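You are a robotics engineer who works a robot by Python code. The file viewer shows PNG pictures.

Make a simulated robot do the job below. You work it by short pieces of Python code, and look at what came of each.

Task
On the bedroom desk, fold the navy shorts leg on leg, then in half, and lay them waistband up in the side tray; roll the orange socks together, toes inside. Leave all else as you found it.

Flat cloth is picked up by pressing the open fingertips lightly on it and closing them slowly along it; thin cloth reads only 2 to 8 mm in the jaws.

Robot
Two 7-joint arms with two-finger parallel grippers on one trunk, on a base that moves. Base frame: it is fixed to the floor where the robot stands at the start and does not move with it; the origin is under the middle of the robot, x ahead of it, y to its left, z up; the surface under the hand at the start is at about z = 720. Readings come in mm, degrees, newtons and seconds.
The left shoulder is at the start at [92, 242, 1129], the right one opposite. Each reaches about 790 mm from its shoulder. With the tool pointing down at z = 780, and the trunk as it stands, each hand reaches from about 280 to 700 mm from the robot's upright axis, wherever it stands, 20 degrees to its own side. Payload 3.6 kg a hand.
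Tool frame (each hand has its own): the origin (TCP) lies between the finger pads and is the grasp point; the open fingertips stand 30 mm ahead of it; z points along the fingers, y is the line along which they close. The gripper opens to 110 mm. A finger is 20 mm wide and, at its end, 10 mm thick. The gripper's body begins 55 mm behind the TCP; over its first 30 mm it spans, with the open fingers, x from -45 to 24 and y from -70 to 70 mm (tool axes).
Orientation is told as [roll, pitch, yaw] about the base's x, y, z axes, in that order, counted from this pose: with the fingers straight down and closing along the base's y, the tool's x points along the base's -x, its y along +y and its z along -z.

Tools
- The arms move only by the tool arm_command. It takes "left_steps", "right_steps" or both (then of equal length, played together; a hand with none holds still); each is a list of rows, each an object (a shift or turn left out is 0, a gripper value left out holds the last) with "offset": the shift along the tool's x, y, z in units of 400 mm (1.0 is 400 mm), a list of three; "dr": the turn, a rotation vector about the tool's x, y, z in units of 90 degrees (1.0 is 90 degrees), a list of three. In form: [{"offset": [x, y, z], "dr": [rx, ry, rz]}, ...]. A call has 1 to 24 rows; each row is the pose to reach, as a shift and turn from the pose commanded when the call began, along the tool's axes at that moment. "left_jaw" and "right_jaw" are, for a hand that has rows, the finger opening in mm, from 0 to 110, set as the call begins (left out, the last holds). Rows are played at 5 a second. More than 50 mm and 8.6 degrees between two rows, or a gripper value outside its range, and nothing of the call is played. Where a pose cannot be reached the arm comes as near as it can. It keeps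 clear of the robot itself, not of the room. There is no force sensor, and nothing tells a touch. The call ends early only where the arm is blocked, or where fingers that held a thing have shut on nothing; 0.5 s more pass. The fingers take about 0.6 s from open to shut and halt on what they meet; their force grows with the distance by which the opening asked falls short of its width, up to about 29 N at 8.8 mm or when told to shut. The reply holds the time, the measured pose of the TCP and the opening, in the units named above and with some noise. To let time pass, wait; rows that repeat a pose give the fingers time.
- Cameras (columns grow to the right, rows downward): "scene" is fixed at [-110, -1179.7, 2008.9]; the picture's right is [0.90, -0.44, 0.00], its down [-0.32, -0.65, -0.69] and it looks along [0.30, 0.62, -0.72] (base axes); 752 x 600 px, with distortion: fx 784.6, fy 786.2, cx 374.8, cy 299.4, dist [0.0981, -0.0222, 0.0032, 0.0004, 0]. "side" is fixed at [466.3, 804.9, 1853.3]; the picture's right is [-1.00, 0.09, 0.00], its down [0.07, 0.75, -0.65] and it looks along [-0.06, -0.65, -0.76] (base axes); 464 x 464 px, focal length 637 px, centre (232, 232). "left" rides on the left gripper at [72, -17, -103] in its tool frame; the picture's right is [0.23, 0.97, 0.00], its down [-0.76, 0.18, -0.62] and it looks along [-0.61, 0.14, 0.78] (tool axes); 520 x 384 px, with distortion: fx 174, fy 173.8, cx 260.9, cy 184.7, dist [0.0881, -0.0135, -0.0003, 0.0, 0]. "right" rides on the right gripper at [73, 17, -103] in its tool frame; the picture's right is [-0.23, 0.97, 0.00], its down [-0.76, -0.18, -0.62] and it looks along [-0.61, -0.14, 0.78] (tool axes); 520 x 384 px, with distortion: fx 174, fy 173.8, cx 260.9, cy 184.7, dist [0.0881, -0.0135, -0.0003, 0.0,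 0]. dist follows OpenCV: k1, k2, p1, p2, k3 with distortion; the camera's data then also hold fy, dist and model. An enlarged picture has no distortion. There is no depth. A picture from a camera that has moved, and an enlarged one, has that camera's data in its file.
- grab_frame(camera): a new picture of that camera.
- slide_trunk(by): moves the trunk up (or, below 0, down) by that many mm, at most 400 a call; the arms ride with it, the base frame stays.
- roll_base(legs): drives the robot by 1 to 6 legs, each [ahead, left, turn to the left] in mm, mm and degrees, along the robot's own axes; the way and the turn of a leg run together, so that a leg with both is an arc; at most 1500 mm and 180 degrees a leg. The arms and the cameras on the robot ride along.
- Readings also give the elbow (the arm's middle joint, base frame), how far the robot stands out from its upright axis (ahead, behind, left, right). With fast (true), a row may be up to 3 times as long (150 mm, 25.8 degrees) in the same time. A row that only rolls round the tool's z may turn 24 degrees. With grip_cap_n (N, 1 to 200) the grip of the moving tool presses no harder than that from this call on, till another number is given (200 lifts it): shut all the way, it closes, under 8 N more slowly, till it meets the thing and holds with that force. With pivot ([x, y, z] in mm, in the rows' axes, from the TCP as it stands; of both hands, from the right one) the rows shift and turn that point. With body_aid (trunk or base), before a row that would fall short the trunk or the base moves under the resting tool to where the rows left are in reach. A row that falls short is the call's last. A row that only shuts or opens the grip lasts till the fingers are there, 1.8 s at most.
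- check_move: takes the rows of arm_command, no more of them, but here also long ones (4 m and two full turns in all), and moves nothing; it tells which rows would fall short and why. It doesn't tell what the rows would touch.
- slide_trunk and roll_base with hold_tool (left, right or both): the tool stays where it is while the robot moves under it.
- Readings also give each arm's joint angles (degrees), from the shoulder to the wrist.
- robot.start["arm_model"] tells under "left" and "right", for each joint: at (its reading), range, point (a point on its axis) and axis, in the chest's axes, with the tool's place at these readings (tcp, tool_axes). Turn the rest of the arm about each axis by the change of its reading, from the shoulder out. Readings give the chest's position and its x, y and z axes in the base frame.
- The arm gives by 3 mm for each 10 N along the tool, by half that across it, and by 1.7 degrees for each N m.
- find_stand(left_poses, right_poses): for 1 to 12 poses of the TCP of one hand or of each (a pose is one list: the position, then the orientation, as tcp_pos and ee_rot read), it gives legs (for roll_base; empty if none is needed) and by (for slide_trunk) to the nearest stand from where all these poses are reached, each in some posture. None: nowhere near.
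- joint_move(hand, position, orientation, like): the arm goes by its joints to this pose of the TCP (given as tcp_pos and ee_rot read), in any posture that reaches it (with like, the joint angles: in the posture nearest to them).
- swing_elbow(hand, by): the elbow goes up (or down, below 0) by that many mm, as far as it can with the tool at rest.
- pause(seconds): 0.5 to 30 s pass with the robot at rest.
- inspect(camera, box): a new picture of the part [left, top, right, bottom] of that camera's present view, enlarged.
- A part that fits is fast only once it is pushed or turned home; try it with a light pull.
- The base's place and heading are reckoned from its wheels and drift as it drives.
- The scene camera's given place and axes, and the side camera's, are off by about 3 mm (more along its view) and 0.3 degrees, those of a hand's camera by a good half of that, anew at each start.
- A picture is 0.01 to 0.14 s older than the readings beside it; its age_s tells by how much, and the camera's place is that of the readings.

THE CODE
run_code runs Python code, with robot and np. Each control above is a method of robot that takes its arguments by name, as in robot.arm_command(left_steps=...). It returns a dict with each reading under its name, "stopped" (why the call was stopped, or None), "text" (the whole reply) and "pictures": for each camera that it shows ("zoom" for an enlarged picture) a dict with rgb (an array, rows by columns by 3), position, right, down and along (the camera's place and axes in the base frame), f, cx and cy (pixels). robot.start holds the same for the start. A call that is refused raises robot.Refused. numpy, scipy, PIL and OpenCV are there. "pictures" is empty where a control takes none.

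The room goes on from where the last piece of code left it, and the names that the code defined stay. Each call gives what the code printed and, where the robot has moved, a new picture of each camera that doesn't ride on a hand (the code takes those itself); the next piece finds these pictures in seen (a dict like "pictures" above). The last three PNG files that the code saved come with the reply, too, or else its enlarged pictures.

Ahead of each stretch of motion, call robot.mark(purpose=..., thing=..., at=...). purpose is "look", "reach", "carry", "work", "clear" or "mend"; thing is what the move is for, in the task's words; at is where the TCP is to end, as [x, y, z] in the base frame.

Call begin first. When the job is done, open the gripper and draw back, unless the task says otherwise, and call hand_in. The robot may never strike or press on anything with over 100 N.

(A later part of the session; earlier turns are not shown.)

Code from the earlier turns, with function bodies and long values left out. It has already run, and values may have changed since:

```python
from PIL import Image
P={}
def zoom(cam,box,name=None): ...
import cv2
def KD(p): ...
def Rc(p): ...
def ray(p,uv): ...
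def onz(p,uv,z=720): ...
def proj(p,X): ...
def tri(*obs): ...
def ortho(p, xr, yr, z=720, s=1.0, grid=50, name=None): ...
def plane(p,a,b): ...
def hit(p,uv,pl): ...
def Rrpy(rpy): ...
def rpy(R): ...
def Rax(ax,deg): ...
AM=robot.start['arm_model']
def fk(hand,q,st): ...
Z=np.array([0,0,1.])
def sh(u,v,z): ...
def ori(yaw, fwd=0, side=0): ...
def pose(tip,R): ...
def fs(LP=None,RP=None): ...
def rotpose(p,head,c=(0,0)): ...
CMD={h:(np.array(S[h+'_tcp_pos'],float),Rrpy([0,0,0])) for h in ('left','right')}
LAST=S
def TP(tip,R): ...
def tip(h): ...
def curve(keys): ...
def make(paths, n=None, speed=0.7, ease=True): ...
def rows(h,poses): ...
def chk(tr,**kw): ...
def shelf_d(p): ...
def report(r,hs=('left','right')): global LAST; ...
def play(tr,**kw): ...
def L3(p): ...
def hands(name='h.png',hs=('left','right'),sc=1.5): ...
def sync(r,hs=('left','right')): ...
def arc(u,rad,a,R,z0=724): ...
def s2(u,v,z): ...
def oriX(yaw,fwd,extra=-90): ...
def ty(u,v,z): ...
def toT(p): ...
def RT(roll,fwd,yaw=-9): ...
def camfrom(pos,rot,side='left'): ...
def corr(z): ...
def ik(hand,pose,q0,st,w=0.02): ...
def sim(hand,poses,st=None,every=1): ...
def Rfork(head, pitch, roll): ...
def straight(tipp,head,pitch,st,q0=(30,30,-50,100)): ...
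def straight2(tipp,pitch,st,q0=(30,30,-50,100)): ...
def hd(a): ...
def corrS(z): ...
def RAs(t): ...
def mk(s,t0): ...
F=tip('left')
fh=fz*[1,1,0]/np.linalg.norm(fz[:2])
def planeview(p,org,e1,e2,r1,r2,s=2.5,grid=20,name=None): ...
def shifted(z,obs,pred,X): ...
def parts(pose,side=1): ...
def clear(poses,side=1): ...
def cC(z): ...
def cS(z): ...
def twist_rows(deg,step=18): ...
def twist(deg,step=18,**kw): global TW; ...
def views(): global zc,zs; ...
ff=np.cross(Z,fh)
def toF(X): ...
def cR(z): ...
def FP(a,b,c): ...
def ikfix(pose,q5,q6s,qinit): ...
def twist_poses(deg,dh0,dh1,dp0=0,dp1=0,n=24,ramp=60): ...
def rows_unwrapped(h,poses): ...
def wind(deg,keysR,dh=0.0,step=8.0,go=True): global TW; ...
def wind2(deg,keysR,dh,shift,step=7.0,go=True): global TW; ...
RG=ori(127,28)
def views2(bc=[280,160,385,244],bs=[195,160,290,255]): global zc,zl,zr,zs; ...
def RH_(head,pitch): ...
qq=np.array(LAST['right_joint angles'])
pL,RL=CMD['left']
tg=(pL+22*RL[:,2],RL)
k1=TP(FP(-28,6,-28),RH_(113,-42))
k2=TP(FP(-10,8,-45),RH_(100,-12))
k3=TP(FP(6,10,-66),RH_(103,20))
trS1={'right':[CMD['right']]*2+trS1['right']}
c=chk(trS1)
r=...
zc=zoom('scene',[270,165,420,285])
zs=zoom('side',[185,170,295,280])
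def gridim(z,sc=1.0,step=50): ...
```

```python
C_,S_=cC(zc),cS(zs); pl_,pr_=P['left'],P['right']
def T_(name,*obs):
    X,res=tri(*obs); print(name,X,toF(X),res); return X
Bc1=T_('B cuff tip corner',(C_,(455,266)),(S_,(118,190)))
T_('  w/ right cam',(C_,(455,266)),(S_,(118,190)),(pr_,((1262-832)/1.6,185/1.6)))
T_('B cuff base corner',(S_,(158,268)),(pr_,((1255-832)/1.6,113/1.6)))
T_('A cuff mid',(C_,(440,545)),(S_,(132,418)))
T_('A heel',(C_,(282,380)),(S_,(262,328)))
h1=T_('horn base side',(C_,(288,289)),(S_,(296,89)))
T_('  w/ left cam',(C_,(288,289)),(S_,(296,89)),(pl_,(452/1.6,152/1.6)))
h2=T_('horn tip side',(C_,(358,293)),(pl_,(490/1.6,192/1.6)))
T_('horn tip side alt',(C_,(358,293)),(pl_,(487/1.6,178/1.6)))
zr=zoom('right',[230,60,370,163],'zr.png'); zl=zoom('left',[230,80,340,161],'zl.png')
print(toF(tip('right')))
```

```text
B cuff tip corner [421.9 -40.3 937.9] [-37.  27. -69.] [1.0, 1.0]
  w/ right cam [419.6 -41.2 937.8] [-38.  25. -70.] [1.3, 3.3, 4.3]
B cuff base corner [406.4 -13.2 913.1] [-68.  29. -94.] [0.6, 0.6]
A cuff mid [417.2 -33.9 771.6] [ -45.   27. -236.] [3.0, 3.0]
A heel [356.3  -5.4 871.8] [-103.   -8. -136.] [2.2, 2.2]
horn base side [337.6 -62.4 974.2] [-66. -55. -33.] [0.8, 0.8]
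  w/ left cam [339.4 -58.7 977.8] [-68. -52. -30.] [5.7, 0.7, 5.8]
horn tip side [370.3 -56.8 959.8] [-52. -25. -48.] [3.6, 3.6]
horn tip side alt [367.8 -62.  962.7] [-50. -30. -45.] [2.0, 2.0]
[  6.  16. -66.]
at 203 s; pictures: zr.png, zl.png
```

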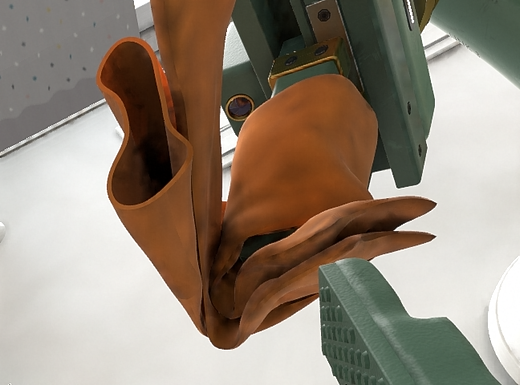

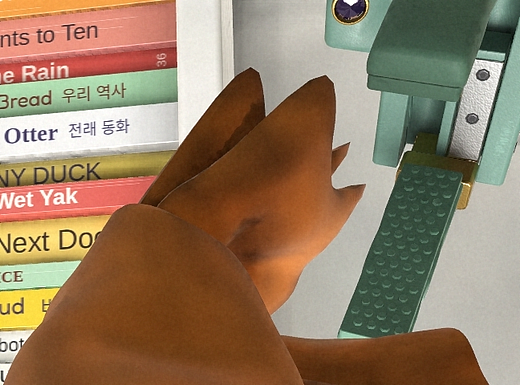

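```python
def FQ(a,b,c): return F+a*fh+b*ff+c*Z
def onfh(p,uv,a):
    o,d=ray(p,uv); t=(a-(o-F)@fh)/(d@fh); return o+t*d
for nm_,uv,a in (('cuff near corner outer',(110,190),-38),('cuff near corner inner',(190,165),-38),('cuff edge mid',(175,270),-36),('cuff edge top',(208,335),-36),('base corner',(125,42),-68),('A edge',(205,100),-60),('A edge',(205,200),-55)):
    print(nm_,toF(onfh(zr,uv,a)))
# overlay of right fingertips from the arm's reading
im=zc['rgb'].copy(); pr=np.array(LAST['right_tcp_pos']);Rr=Rrpy(LAST['right_ee_rot']); w=LAST['right_gripper_width']
for s in (-1,1):
    for a in (-10,10):
        for b in (0,10):
            u=proj(C_,pr+Rr@[a,s*(w/2+b),30]); cv2.circle(im,(int(u[0]),int(u[1])),2,(0,255,255),-1)
pl=np.array(LAST['left_tcp_pos']);Rl=Rrpy(LAST['left_ee_rot'])
for a in (-10,10):
    for b in (-12,12):
        u=proj(C_,pl+Rl@[a,b,30]); cv2.circle(im,(int(u[0]),int(u[1])),2,(255,255,0),-1)
Image.fromarray(im).save('a.png')
T_('flap top',(C_,(410,152)),(zr,(225,335)))
T_('horn1 upper',(C_,(288,289)),(zr,(436,237)))
T_('horn1 left',(C_,(288,289)),(zl,(252,68)))
T_('horn1 left b',(C_,(288,289)),(zl,(327,76)))
T_('horn2 left a',(C_,(358,293)),(zl,(349,144)))
T_('horn2 left b',(C_,(358,293)),(zl,(364,186)))
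```

```text
cuff near corner outer [-38.  29. -75.]
cuff near corner inner [-38.   8. -82.]
cuff edge mid [-36.  15. -51.]
cuff edge top [-36.   9. -25.]
base corner [-68.  30. -94.]
A edge [-60.   9. -83.]
A edge [-55.  11. -58.]
flap top [ 400.1  -38.2 1002.9] [-51.  10.  -4.] [2.6, 2.6]
horn1 upper [339.4 -57.9 970.7] [-69. -51. -37.] [1.0, 1.0]
horn1 left [339.6 -58.5 977.2] [-68. -51. -30.] [5.4, 5.4]
horn1 left b [340.7 -54.1 969. ] [-71. -48. -38.] [2.1, 2.1]
horn2 left a [367.6 -62.4 963.2] [-49. -30. -44.] [2.0, 2.0]
horn2 left b [370.3 -56.7 959.5] [-53. -25. -48.] [3.4, 3.4]
at 203 s; pictures: a.png
```

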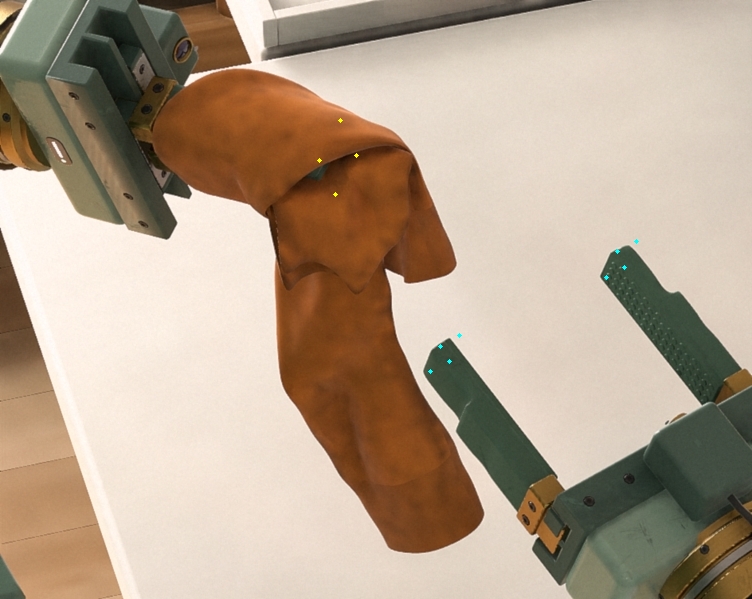

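```python
print(LAST['clock'], toF(tip('right')), toF(tip('left')))
Rg=RH_(114,12)
kk=[TP(FQ(-22,17,-64),RH_(111,15)),TP(FQ(-53,19,-62),Rg)]
tr=make({'right':kk},n=7); print(clear(tr['right'])); c=chk(tr)
if 'every row' in c['text']:
    robot.mark(purpose='mend',thing='orange socks: reach for the cuff of the wound sock',at=L3(kk[-1][0]))
    r=play(tr,right_jaw=36)
views2(bc=[280,160,400,256],bs=[185,160,290,265])
```

```text
200.4 [  6.  16. -66.] [-74.  -4.  -6.]
('shelf', (64, 6, 'wrist'), 'desk', (68, 0, 'cam'))
every row is in reach
right tcp [418.6 -57.7 939.6] rot [-178.8, -78.0, -67.0] tip [406.6 -30.9 945.8] err [0.3 0.8 0.5] [ 0.1 -0.2  0.2] w 35.8 elb [256.0, -390.9, 885.2] q [45.6, -2.6, -37.3, 69.5, 145.7, -91.2, -57.2]
t 205.0 base [-30.0, -184.2, 0.2] chest [43.0, -182.5, 1132.9]
["right joints allow a turn about the tool's z of: [240.0, -110.0]"]
at 205 s; pictures: scene, side, z2.png, zs.png, zl.png
```

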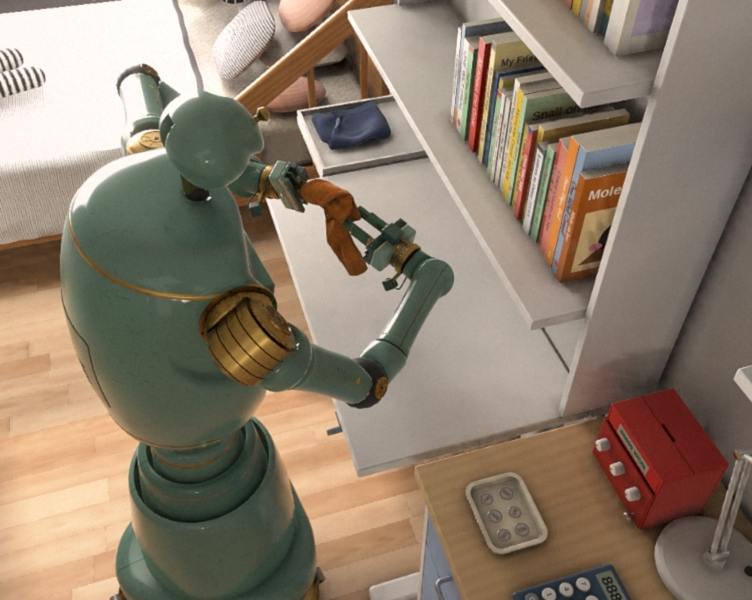

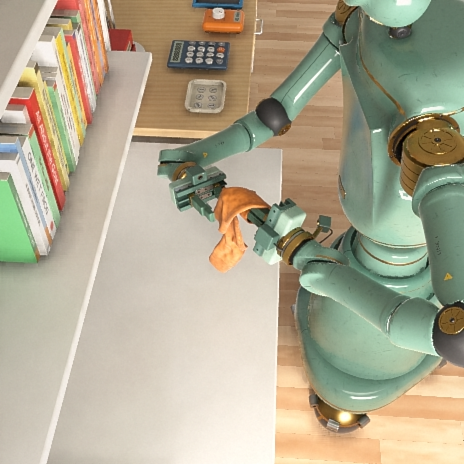

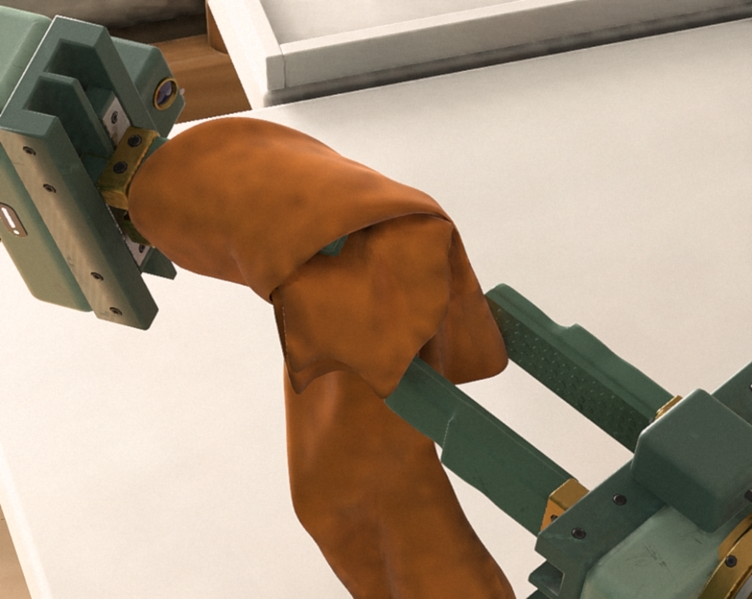

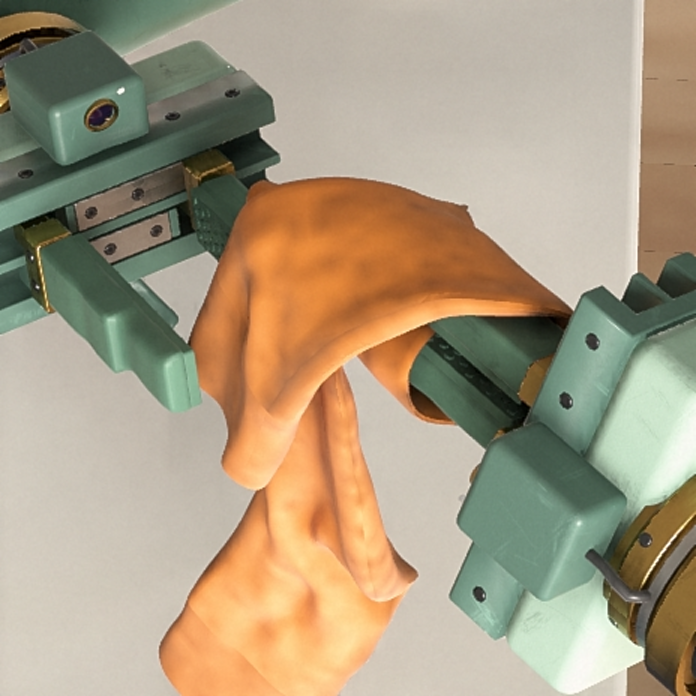

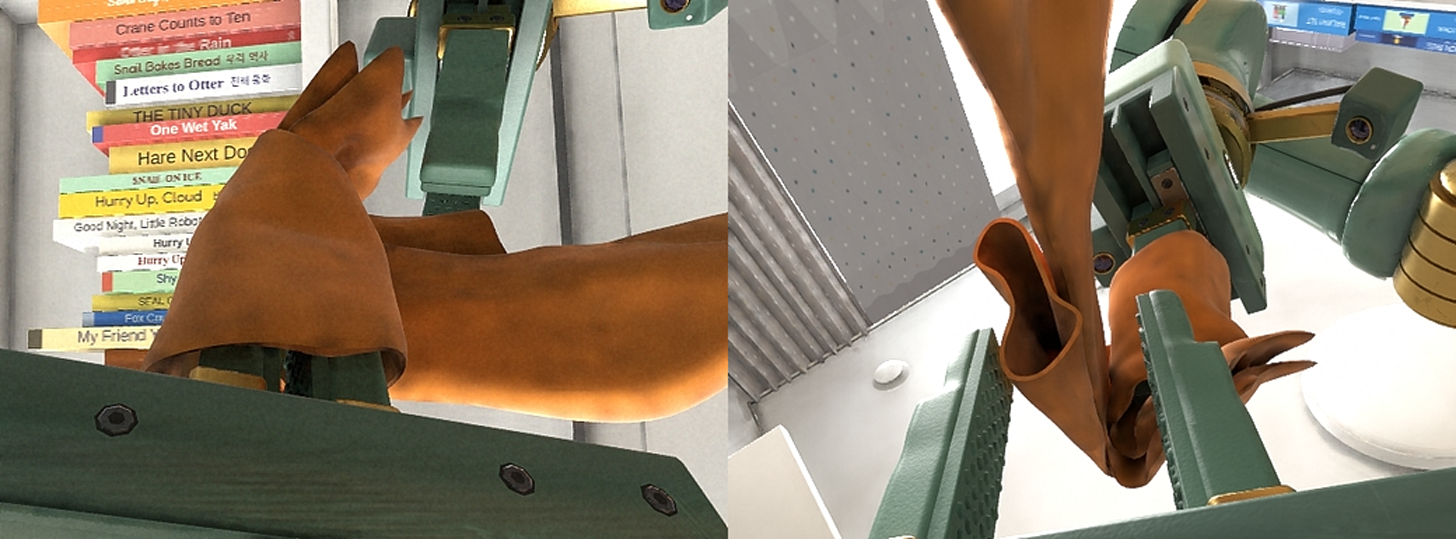

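```python
g=TP(FQ(-58,19,-61),Rg)
robot.mark(purpose='mend',thing='orange socks: pinch the cuff of the wound sock',at=L3(g[0]))
r=play({'right':make({'right':[g]},n=2)['right']+[g]*3},right_jaw=0,grip_cap_n=15)
if r['right_gripper_width']>8: r=play({'right':[g]},right_jaw=0)
zr=zoom('right',[170,60,370,208],'zr.png')
kk=[TP(FQ(-53,52,-28),RH_(104,6)),TP(FQ(-53,45,35),RH_(100,0)),TP(FQ(-64,-8,74),RH_(104,-4)),TP(FQ(-78,-72,50),RH_(108,-6)),TP(FQ(-86,-95,-30),RH_(110,-6))]
trU1=make({'right':kk},n=15); print(clear(trU1['right'])); c=chk(trU1); sim('right',trU1['right'],every=3)
zl=zoom('left',[170,80,410,257],'zl.png')
```

```text
right tcp [416.1 -53.2 941. ] rot [-179.7, -78.0, -66.1] tip [404.1 -26.4 947.2] err [0.7 1.1 0.9] [ 0.  -0.1  0.2] w 2.6 elb [255.1, -389.0, 884.0] q [45.4, -3.1, -37.5, 69.9, 145.0, -90.5, -57.0]
t 206.4 base [-30.0, -184.2, 0.2] chest [43.0, -182.3, 1132.9]
["right joints allow a turn about the tool's z of: [240.0, -100.0]"]
('shelf', (36, 3, 'wrist'), 'desk', (96, 0, 'cam'))
every row is in reach
0 [ 46.  -3. -37.  71. 142. -87. -57.] e 0.0 elb [ 257. -389.  886.] wr [ 494. -223.  910.] shelf 77
3 [ 48.  -1. -38.  82. 127. -74. -48.] e 0.0 elb [ 266. -401.  892.] wr [ 484. -226.  969.] shelf 86
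6 [ 56.   5. -41.  98. 117. -67. -27.] e 0.0 elb [ 298. -430.  922.] wr [ 457. -239. 1070.] shelf 110
9 [ 54.  13. -44. 115. 116. -68. -16.] e 0.0 elb [ 289. -473.  917.] wr [ 396. -266. 1089.] shelf 167
12 [ 46.  16. -46. 119. 116. -68. -22.] e 0.0 elb [ 252. -490.  888.] wr [ 370. -274. 1040.] shelf 191
14 [ 40.  17. -47. 117. 117. -70. -29.] e 0.0 elb [ 228. -493.  872.] wr [ 368. -274. 1000.] shelf 193
at 207 s; pictures: scene, side, zr.png, zl.png
```

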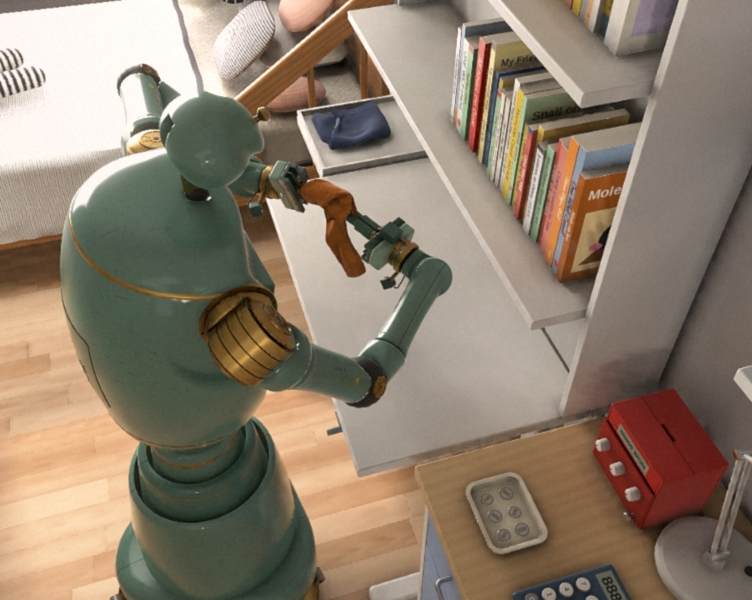

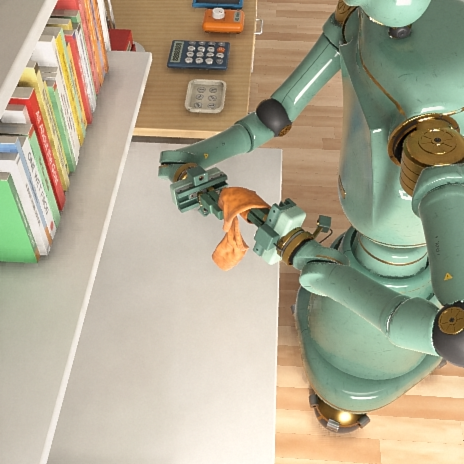

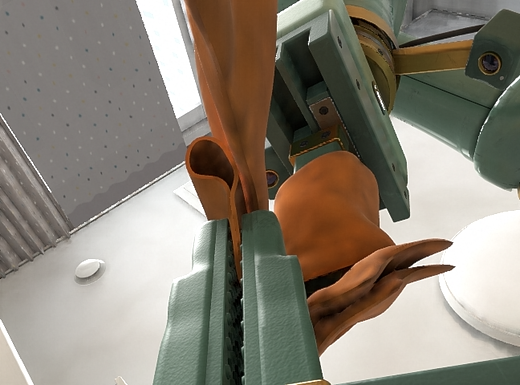

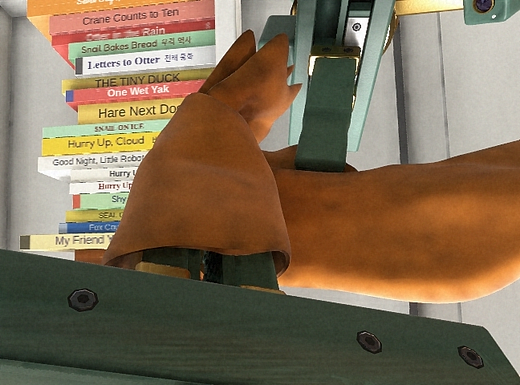

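```python
robot.mark(purpose='mend',thing='orange socks: unwind the wound sock',at=L3(kk[-1][0]))
r=play(trU1); report(r,('left',))
views2(bc=[260,165,400,277],bs=[200,150,320,270])
```

```text
right tcp [303.5 -95.5 980.2] rot [-0.5, -84.0, 110.5] tip [293.3 -67.5 977.1] err [-0.2  0.9 -0.3] [ 0. -0.  0.] w 2.6 elb [233.0, -497.0, 876.1] q [41.6, 17.6, -48.0, 117.1, 117.3, -67.8, -30.1]
t 210.9 base [-30.0, -184.2, 0.2] chest [43.0, -182.4, 1133.0]
["right joints allow a turn about the tool's z of: [250.0, -160.0]"]
left tcp [358.2  -2.5 998.2] rot [-95.9, -18.6, 38.7] tip [ 376.1  -26.4 1001.1] err [0.2 0.9 0.2] [-0.   0.3 -0.3] w 3.8 elb [105.7, 369.1, 1106.9] q [94.4, 85.5, -122.9, 141.7, -94.8, -35.1, -118.1]
t 210.9 base [-30.0, -184.2, 0.2] chest [43.0, -182.4, 1133.0]
at 212 s; pictures: scene, side, z2.png, zs.png, zl.png
```

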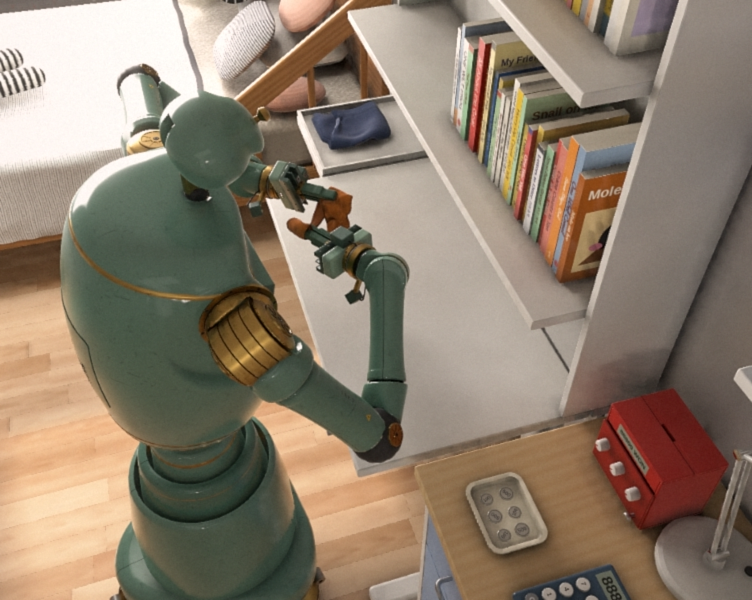

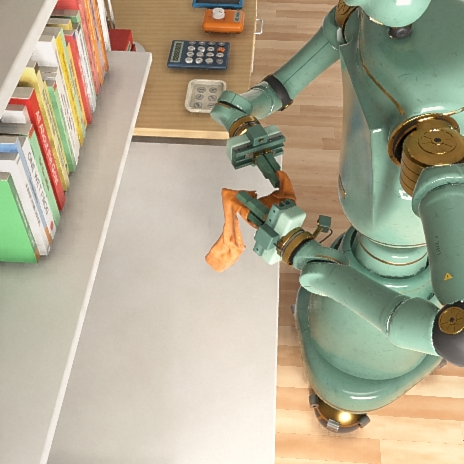

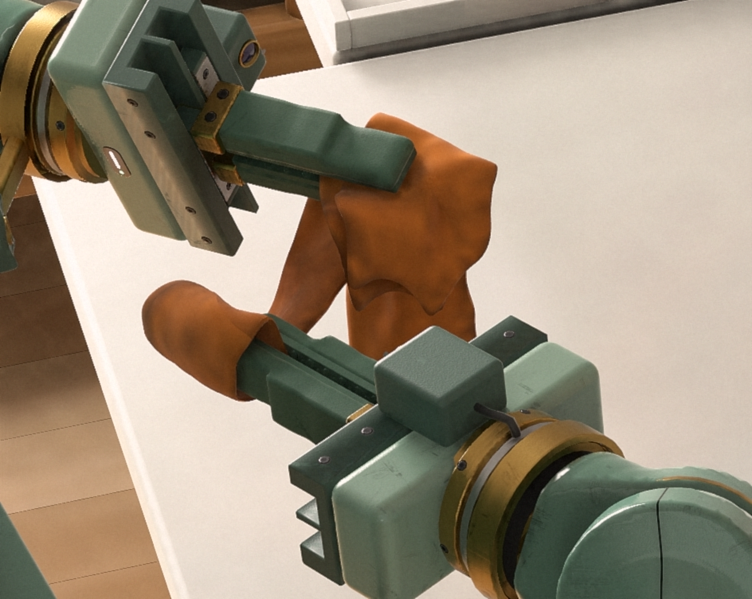

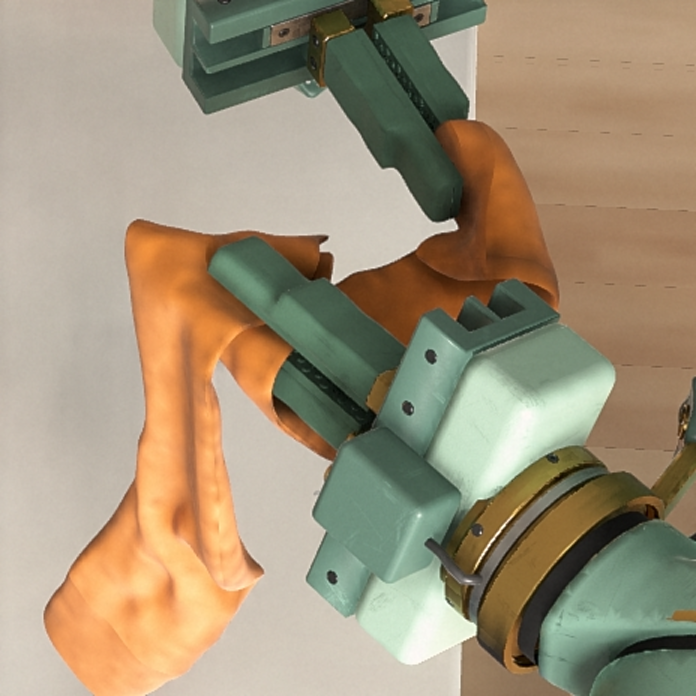

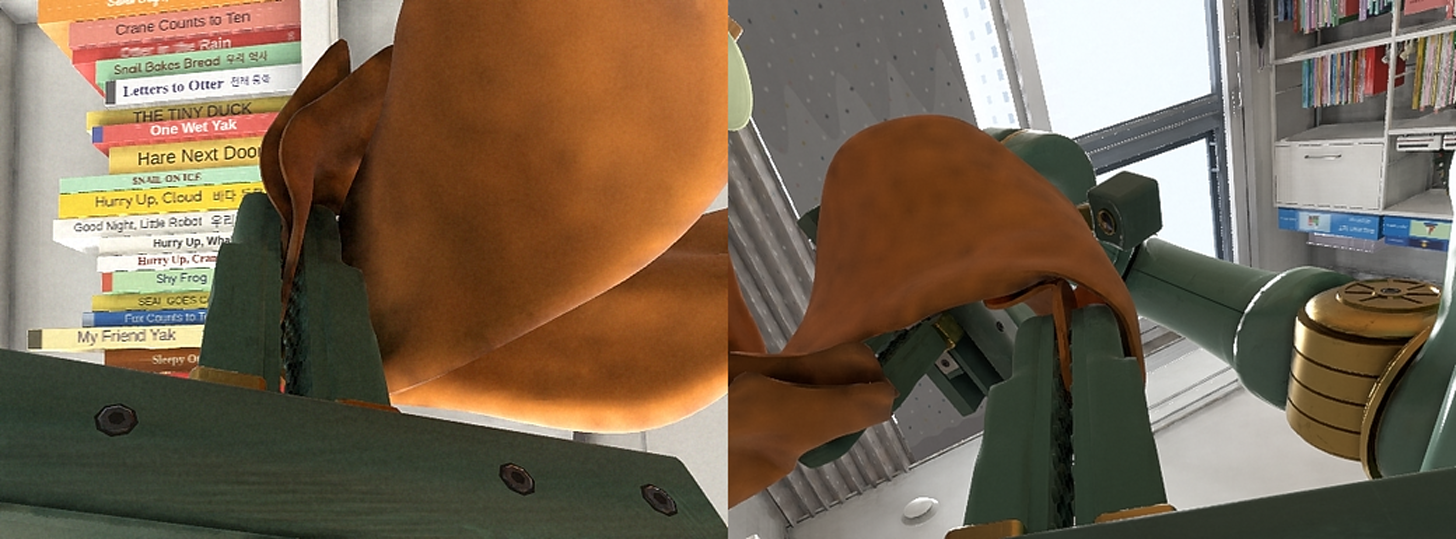

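```python
def RU(head,pitch,roll=180): return RH_(head,pitch)@Rax(Z,roll)   # right tool, rolled about its fingers (180 = camera on top)
k=[TP(FQ(-58,-88,-42),RU(110,-8,4)),TP(FQ(-20,-70,-35),RU(110,-14,45)),TP(FQ(0,-40,-20),RU(112,-22,110)),TP(FQ(8,-18,-12),RU(116,-28,180))]
pos,rots,d=curve([CMD['right']]+k); print(d,d.sum())
full=make({'right':k},n=30,ease=False)['right']
print(clear(full)); sim('right',full,every=5)
pL,RL=CMD['left']
Ls=[(pL,RL)]*6+[(pL,RL@Rax(Z,48*(3*x*x-2*x**3))) for x in np.linspace(0,1,18)[1:]]+[(pL,RL@Rax(Z,48))]*7
print(len(Ls))
tr1={'left':Ls[:24],'right':full[:24]}; c=chk(tr1)
```

```text
[0.61535684 4.81604587 7.5403869  7.97928373] 20.95107334570612
('shelf', (57, 29, 'wrist'), 'desk', (160, 0, 'cam'))
0 [ 44.  21. -47. 114. 123. -70. -28.] e 0.0 elb [ 239. -514.  886.] wr [ 391. -293.  996.] shelf 168
5 [ 53.  26. -52. 111. 128. -68.  -0.] e 0.0 elb [ 269. -541.  925.] wr [ 417. -310. 1017.] shelf 139
10 [ 63.  29. -59. 108. 132. -65.  28.] e 0.0 elb [ 297. -551.  964.] wr [ 435. -308. 1039.] shelf 122
15 [ 73.  29. -67. 104. 137. -63.  56.] e 0.0 elb [ 320. -553. 1005.] wr [ 453. -302. 1061.] shelf 104
20 [ 83.  29. -75. 100. 144. -62.  83.] e 0.0 elb [ 337. -550. 1044.] wr [ 469. -295. 1077.] shelf 90
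25 [ 91.  28. -83.  96. 151. -62. 108.] e 0.0 elb [ 349. -543. 1082.] wr [ 483. -286. 1091.] shelf 77
29 [ 97.  26. -90.  93. 159. -63. 128.] e 0.0 elb [ 357. -532. 1108.] wr [ 495. -278. 1099.] shelf 67
30
every row is in reach
at 213 s; pictures: scene, side
```

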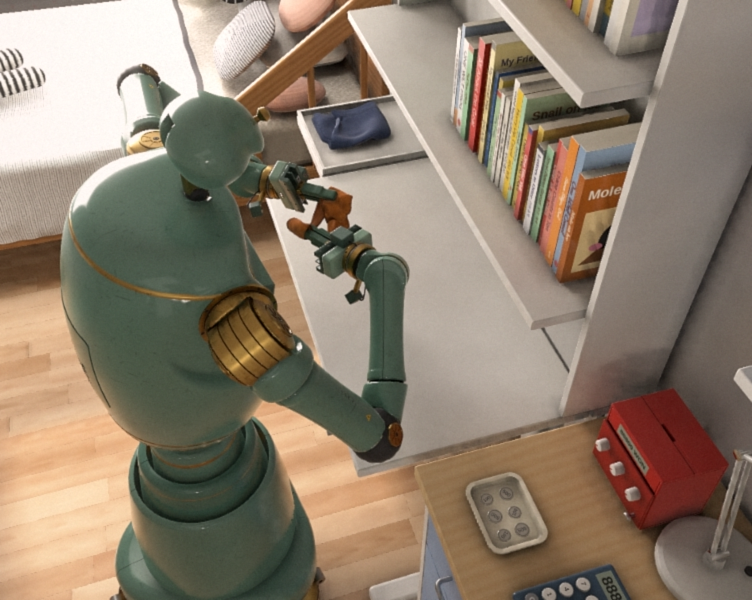

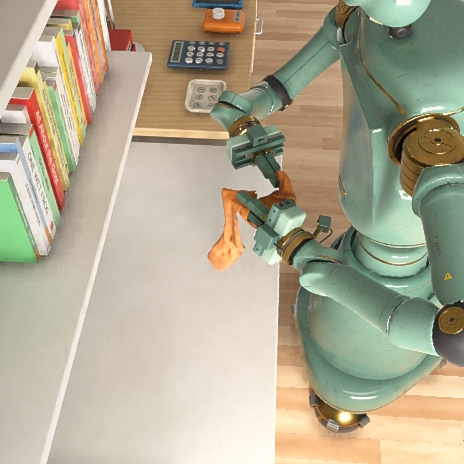

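```python
k=[TP(FQ(-70,-92,-38),RU(110,-7,2)),TP(FQ(-46,-84,-42),RU(110,-9,10)),TP(FQ(-18,-68,-35),RU(110,-14,45)),TP(FQ(0,-42,-20),RU(112,-21,105)),TP(FQ(8,-24,-14),RU(115,-26,152))]
seq=[CMD['right'],k[0]]
sv=CMD['right']; CMD['right']=k[0]
seq+=make({'right':[k[1]]},n=2,ease=False)['right']; CMD['right']=k[1]
seq+=make({'right':k[2:]},n=20,ease=False)['right']; CMD['right']=sv
tr1={'left':Ls[:24],'right':seq}; print(len(seq),clear(seq)); c=chk(tr1)
if 'every row' in c['text']:
    robot.mark(purpose='mend',thing='orange socks: let the cuff hang, reach for the toes',at=L3(seq[-1][0]))
    r=play(tr1,right_jaw=34)
views2(bc=[265,160,425,288],bs=[180,165,300,285])
```

```text
24 ('shelf', (54, 23, 'wrist'), 'desk', (160, 1, 'cam'))
every row is in reach
left tcp [358.4  -2.6 998.3] rot [-103.8, -66.0, 49.5] tip [ 376.3  -26.5 1001.2] err [0.4 0.8 0.3] [-0.1  0.4 -0.3] w 3.8 elb [103.9, 369.1, 1105.9] q [91.6, 85.9, -119.7, 142.0, -94.9, -34.4, -166.2]
right tcp [ 417.  -130.3 1006.3] rot [43.9, 52.6, -14.7] tip [ 405.7 -105.8  993.2] err [ 0.6  0.4 -0.2] [ 0.   0.1 -0.2] w 33.6 elb [349.2, -538.0, 1064.9] q [87.9, 26.8, -78.5, 95.1, 149.7, -66.5, 107.8]
t 218.6 base [-30.0, -184.2, 0.2] chest [43.5, -182.5, 1132.1]
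["left joints allow a turn about the tool's z of: [0.0, -340.0]", "right joints allow a turn about the tool's z of: [80.0, -340.0]"]
at 219 s; pictures: scene, side, z2.png, zs.png, zl.png
```

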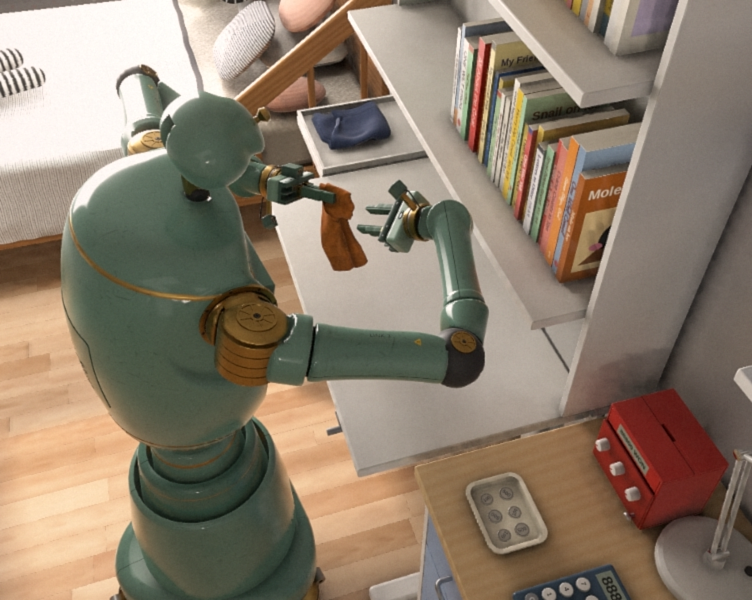

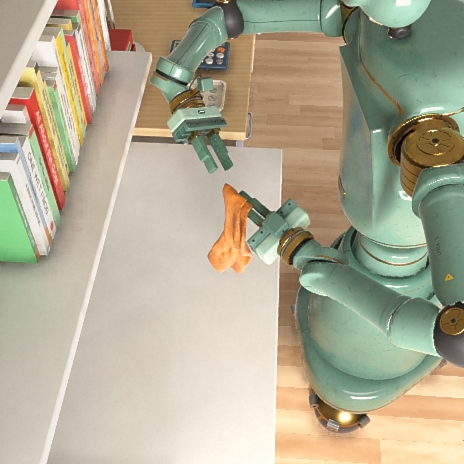

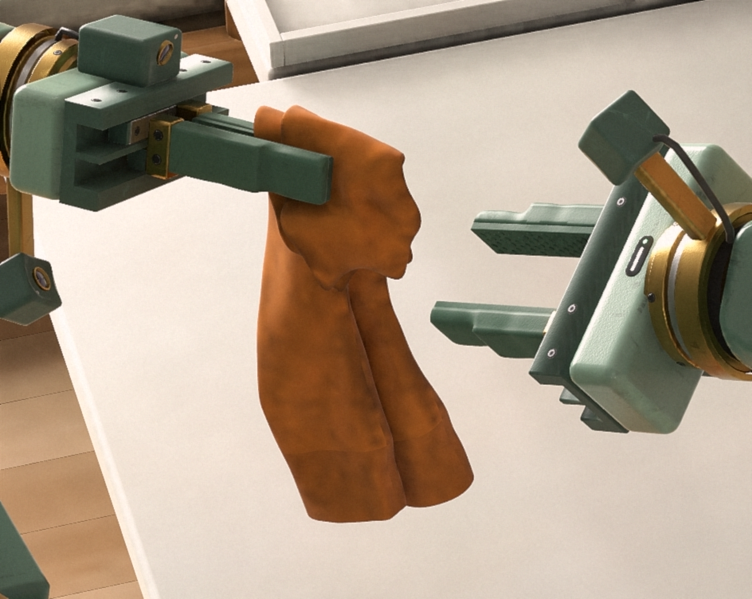

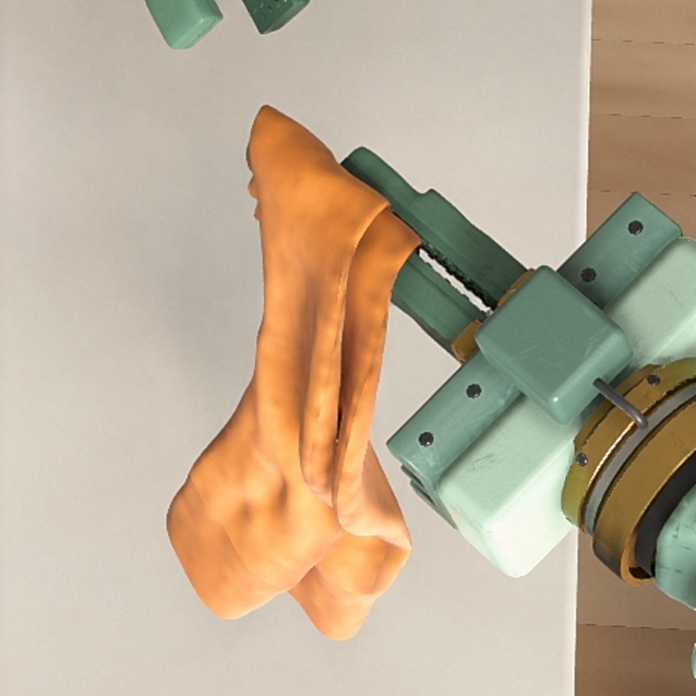

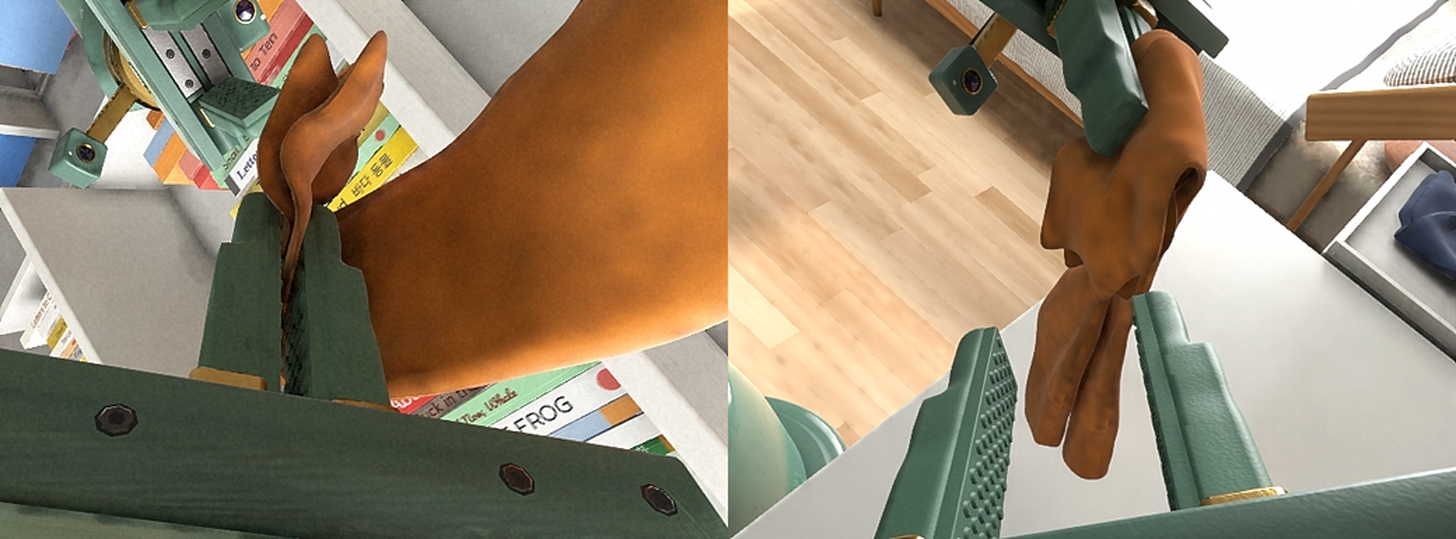

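```python
zc=zoom('scene',[305,175,375,231]); zs=zoom('side',[210,175,265,230]); zr=zoom('right',[225,25,365,165]); zl=zoom('left',[225,80,345,180])
for n_,z_,s_ in (('z2.png',zc,1.0),('zr.png',zr,1.8),('zl.png',zl,1.6)): Image.fromarray(gridim(z_,s_)).save(n_)
print(zr['rgb'].shape,zl['rgb'].shape)
```

```text
(385, 520, 3) (385, 520, 3)
at 223 s; pictures: z2.png, zr.png, zl.png
```

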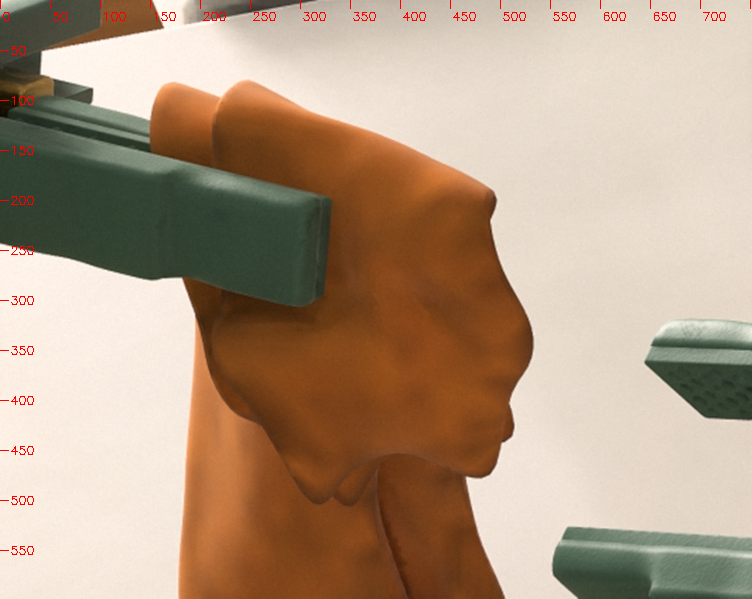

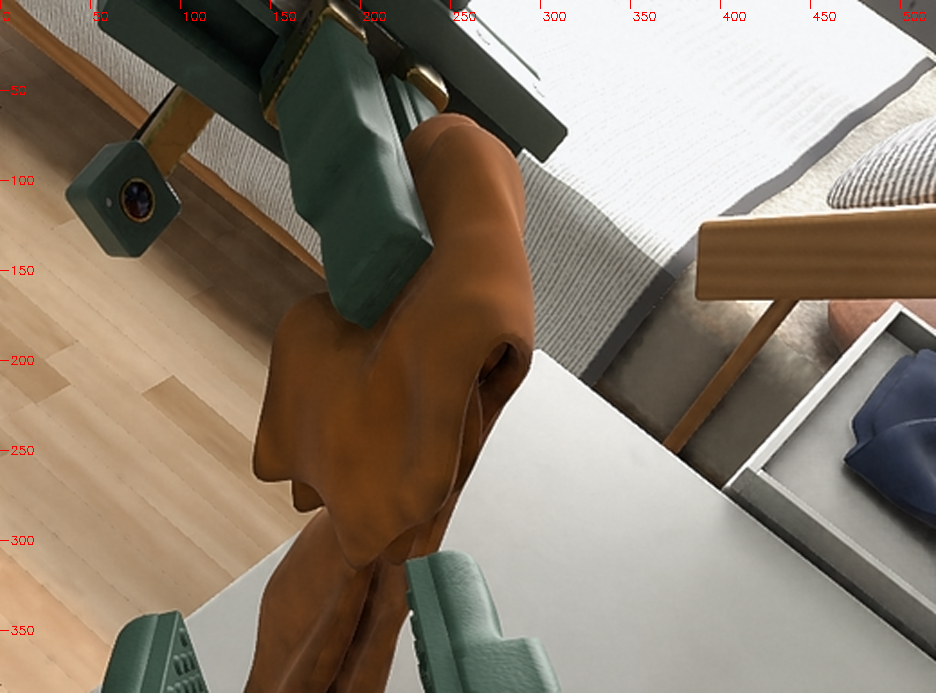

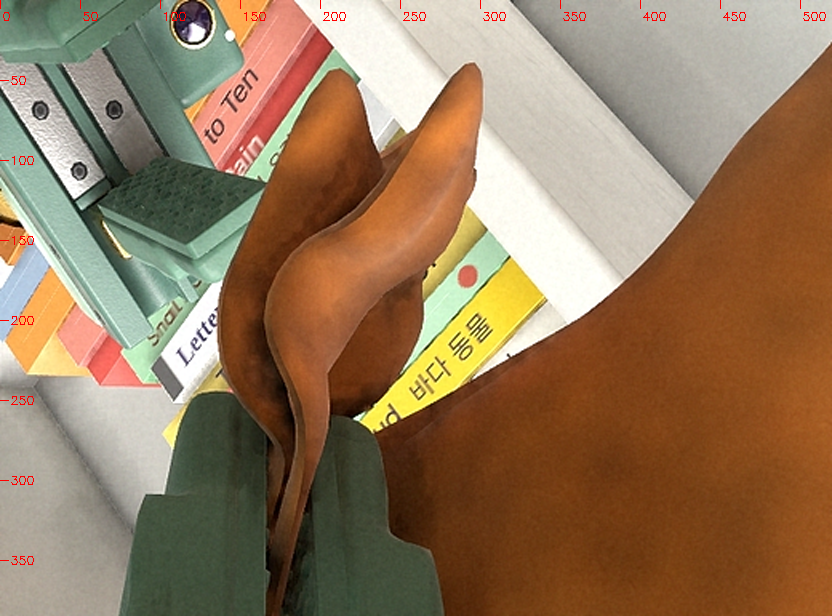

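```python
C_,S_=cC(zc),cS(zs)
hA1=T_('A horn sole',(C_,(320,502)),(zr,(142,263)))
T_('   +left',(C_,(320,502)),(zr,(142,263)),(zl,(208,44)))
hB1=T_('B horn sole',(C_,(350,505)),(zr,(166,283)))
T_('   +left',(C_,(350,505)),(zr,(166,283)),(zl,(295,40)))
hA2=T_('A horn instep',(C_,(488,474)),(zr,(198,316)))
hB2=T_('B horn instep',(C_,(511,435)),(zr,(220,313)))
sA=T_('A shoulder instep',(C_,(533,345)),(zr,(252,268)))
sA2=T_('A shoulder sole',(C_,(222,385)),(zr,(155,180)))
tA=T_('fold instep',(C_,(495,200)),(zr,(282,192)))
print('left tip',toF(tip('left')))
zc2=zoom('scene',[290,170,410,285]); zs2=zoom('side',[190,170,300,280]); zr2=zoom('right',[225,70,375,220])
Image.fromarray(gridim(zc2)).save('z2.png'); Image.fromarray(gridim(zs2,1.5)).save('zs.png'); Image.fromarray(gridim(zr2,1.8)).save('zr.png')
```

```text
A horn sole [363.4 -36.  946.9] [-74. -19. -60.] [0.3, 0.3]
   +left [362.7 -44.4 956.4] [-67. -24. -51.] [3.3, 3.9, 2.6]
B horn sole [373.9 -25.9 934.1] [-76.  -5. -73.] [0.1, 0.1]
   +left [372.6 -37.7 946.9] [-67. -12. -60.] [4.1, 4.6, 2.6]
A horn instep [397.1 -40.5 944.2] [-51.   6. -63.] [0.2, 0.2]
B horn instep [404.5 -35.1 947.3] [-51.  16. -60.] [0.0, 0.0]
A shoulder instep [407.3 -38.2 975.6] [-47.  16. -32.] [3.5, 3.5]
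A shoulder sole [351.4 -17.8 969.6] [-95. -19. -38.] [2.5, 2.5]
fold instep [ 403.1  -33.8 1007.3] [-53.  15.  -0.] [2.0, 2.0]
left tip [-74.  -4.  -6.]
at 223 s; pictures: z2.png, zs.png, zr.png
```

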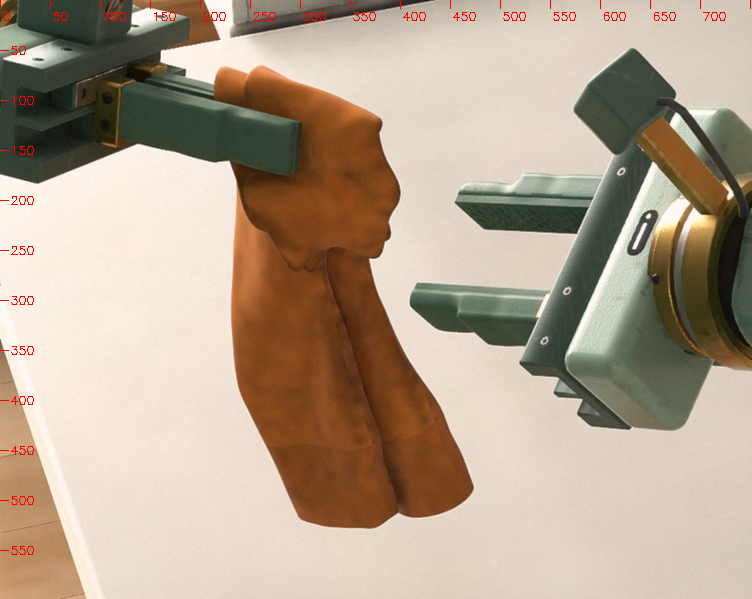

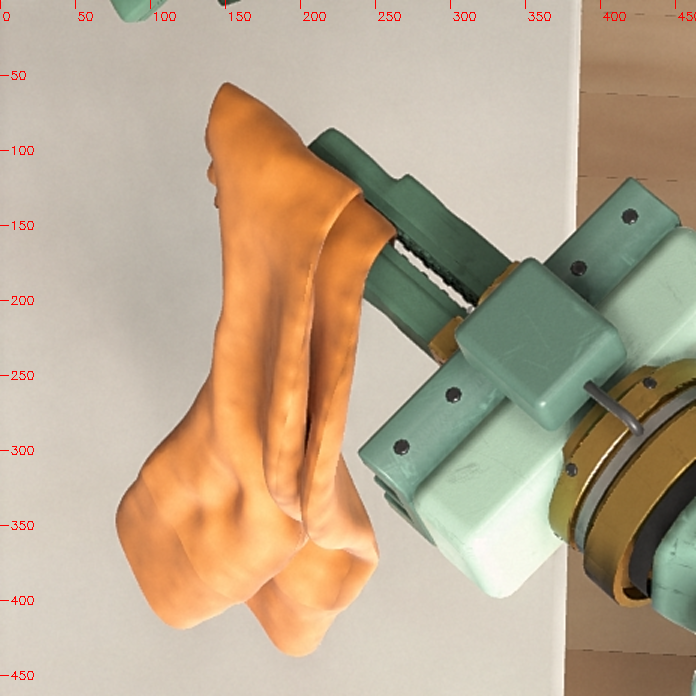

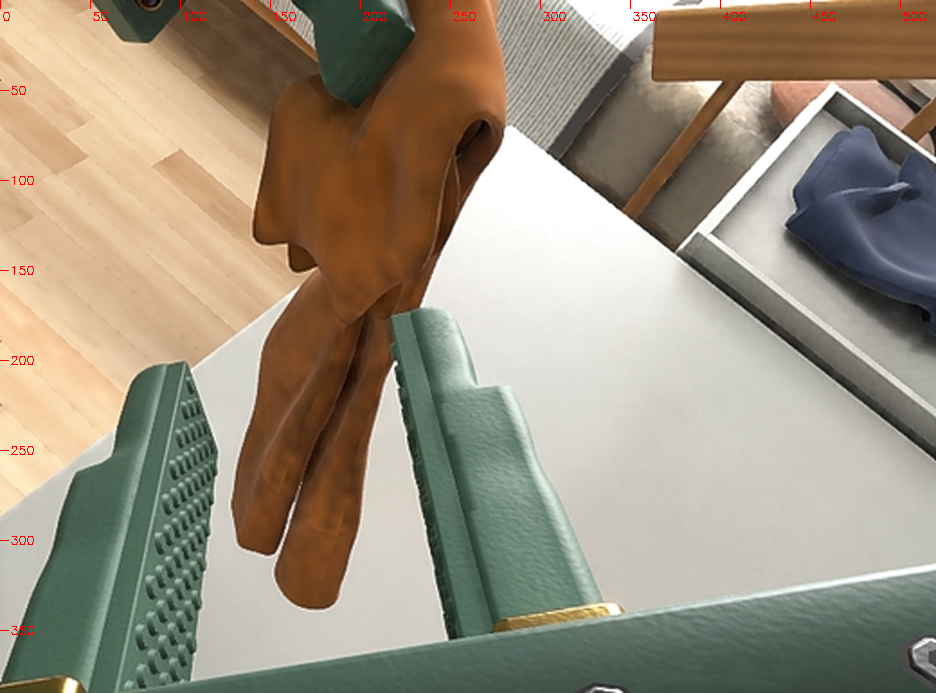

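```python
pL,RL=CMD['left']; tL=tip('left')
RLn=Rax(Z,-38)@RL@Rax(Z,-30)
gl=TP(tL+np.array([-5,-20,25]),RLn)
gr=TP(np.array([385,-125,980.]),RU(110,-6,205))
tr=make({'left':[gl],'right':[gr]}); print(len(tr['left']),clear(tr['right']),clear(tr['left'],-1)); c=chk(tr)
sim('left',tr['left'],every=4); sim('right',tr['right'],every=4)
print(gl[0]+30*RLn[:,2])
```

```text
13 ('shelf', (29, 7, 'wrist'), 'desk', (202, 12, 'box')) ('shelf', (179, 12, 'b+'), 'desk', (176, 0, 'cam'))
every row is in reach
0 [  92.   86. -120.  141.  -99.  -33. -161.] e 0.0 elb [ 106.  369. 1106.] wr [249. 150. 982.] shelf 376
4 [ 102.   84. -122.  135. -130.  -32. -115.] e 0.0 elb [ 116.  367. 1113.] wr [287. 165. 996.] shelf 341
8 [ 110.   78. -126.  126. -145.  -46.  -78.] e 0.0 elb [ 151.  360. 1125.] wr [ 337.  173. 1004.] shelf 293
12 [ 112.   71. -127.  119. -143.  -60.  -60.] e 0.0 elb [ 184.  348. 1133.] wr [ 374.  172. 1004.] shelf 256
0 [ 87.  27. -79.  95. 151. -66. 109.] e 0.0 elb [ 348. -539. 1063.] wr [ 489. -288. 1086.] shelf 72
4 [ 85.  29. -80.  96. 157. -63. 117.] e 0.0 elb [ 339. -551. 1050.] wr [ 486. -302. 1058.] shelf 72
8 [ 81.  33. -82.  98. 164. -58. 125.] e 0.0 elb [ 326. -567. 1035.] wr [ 474. -319. 1025.] shelf 81
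12 [ 75.  35. -78. 101. 164. -54. 135.] e 0.0 elb [ 311. -579. 1013.] wr [ 460. -331. 1003.] shelf 93
[ 370.99413104  -47.19492227 1025.98222646]
at 223 s; pictures: scene, side
```

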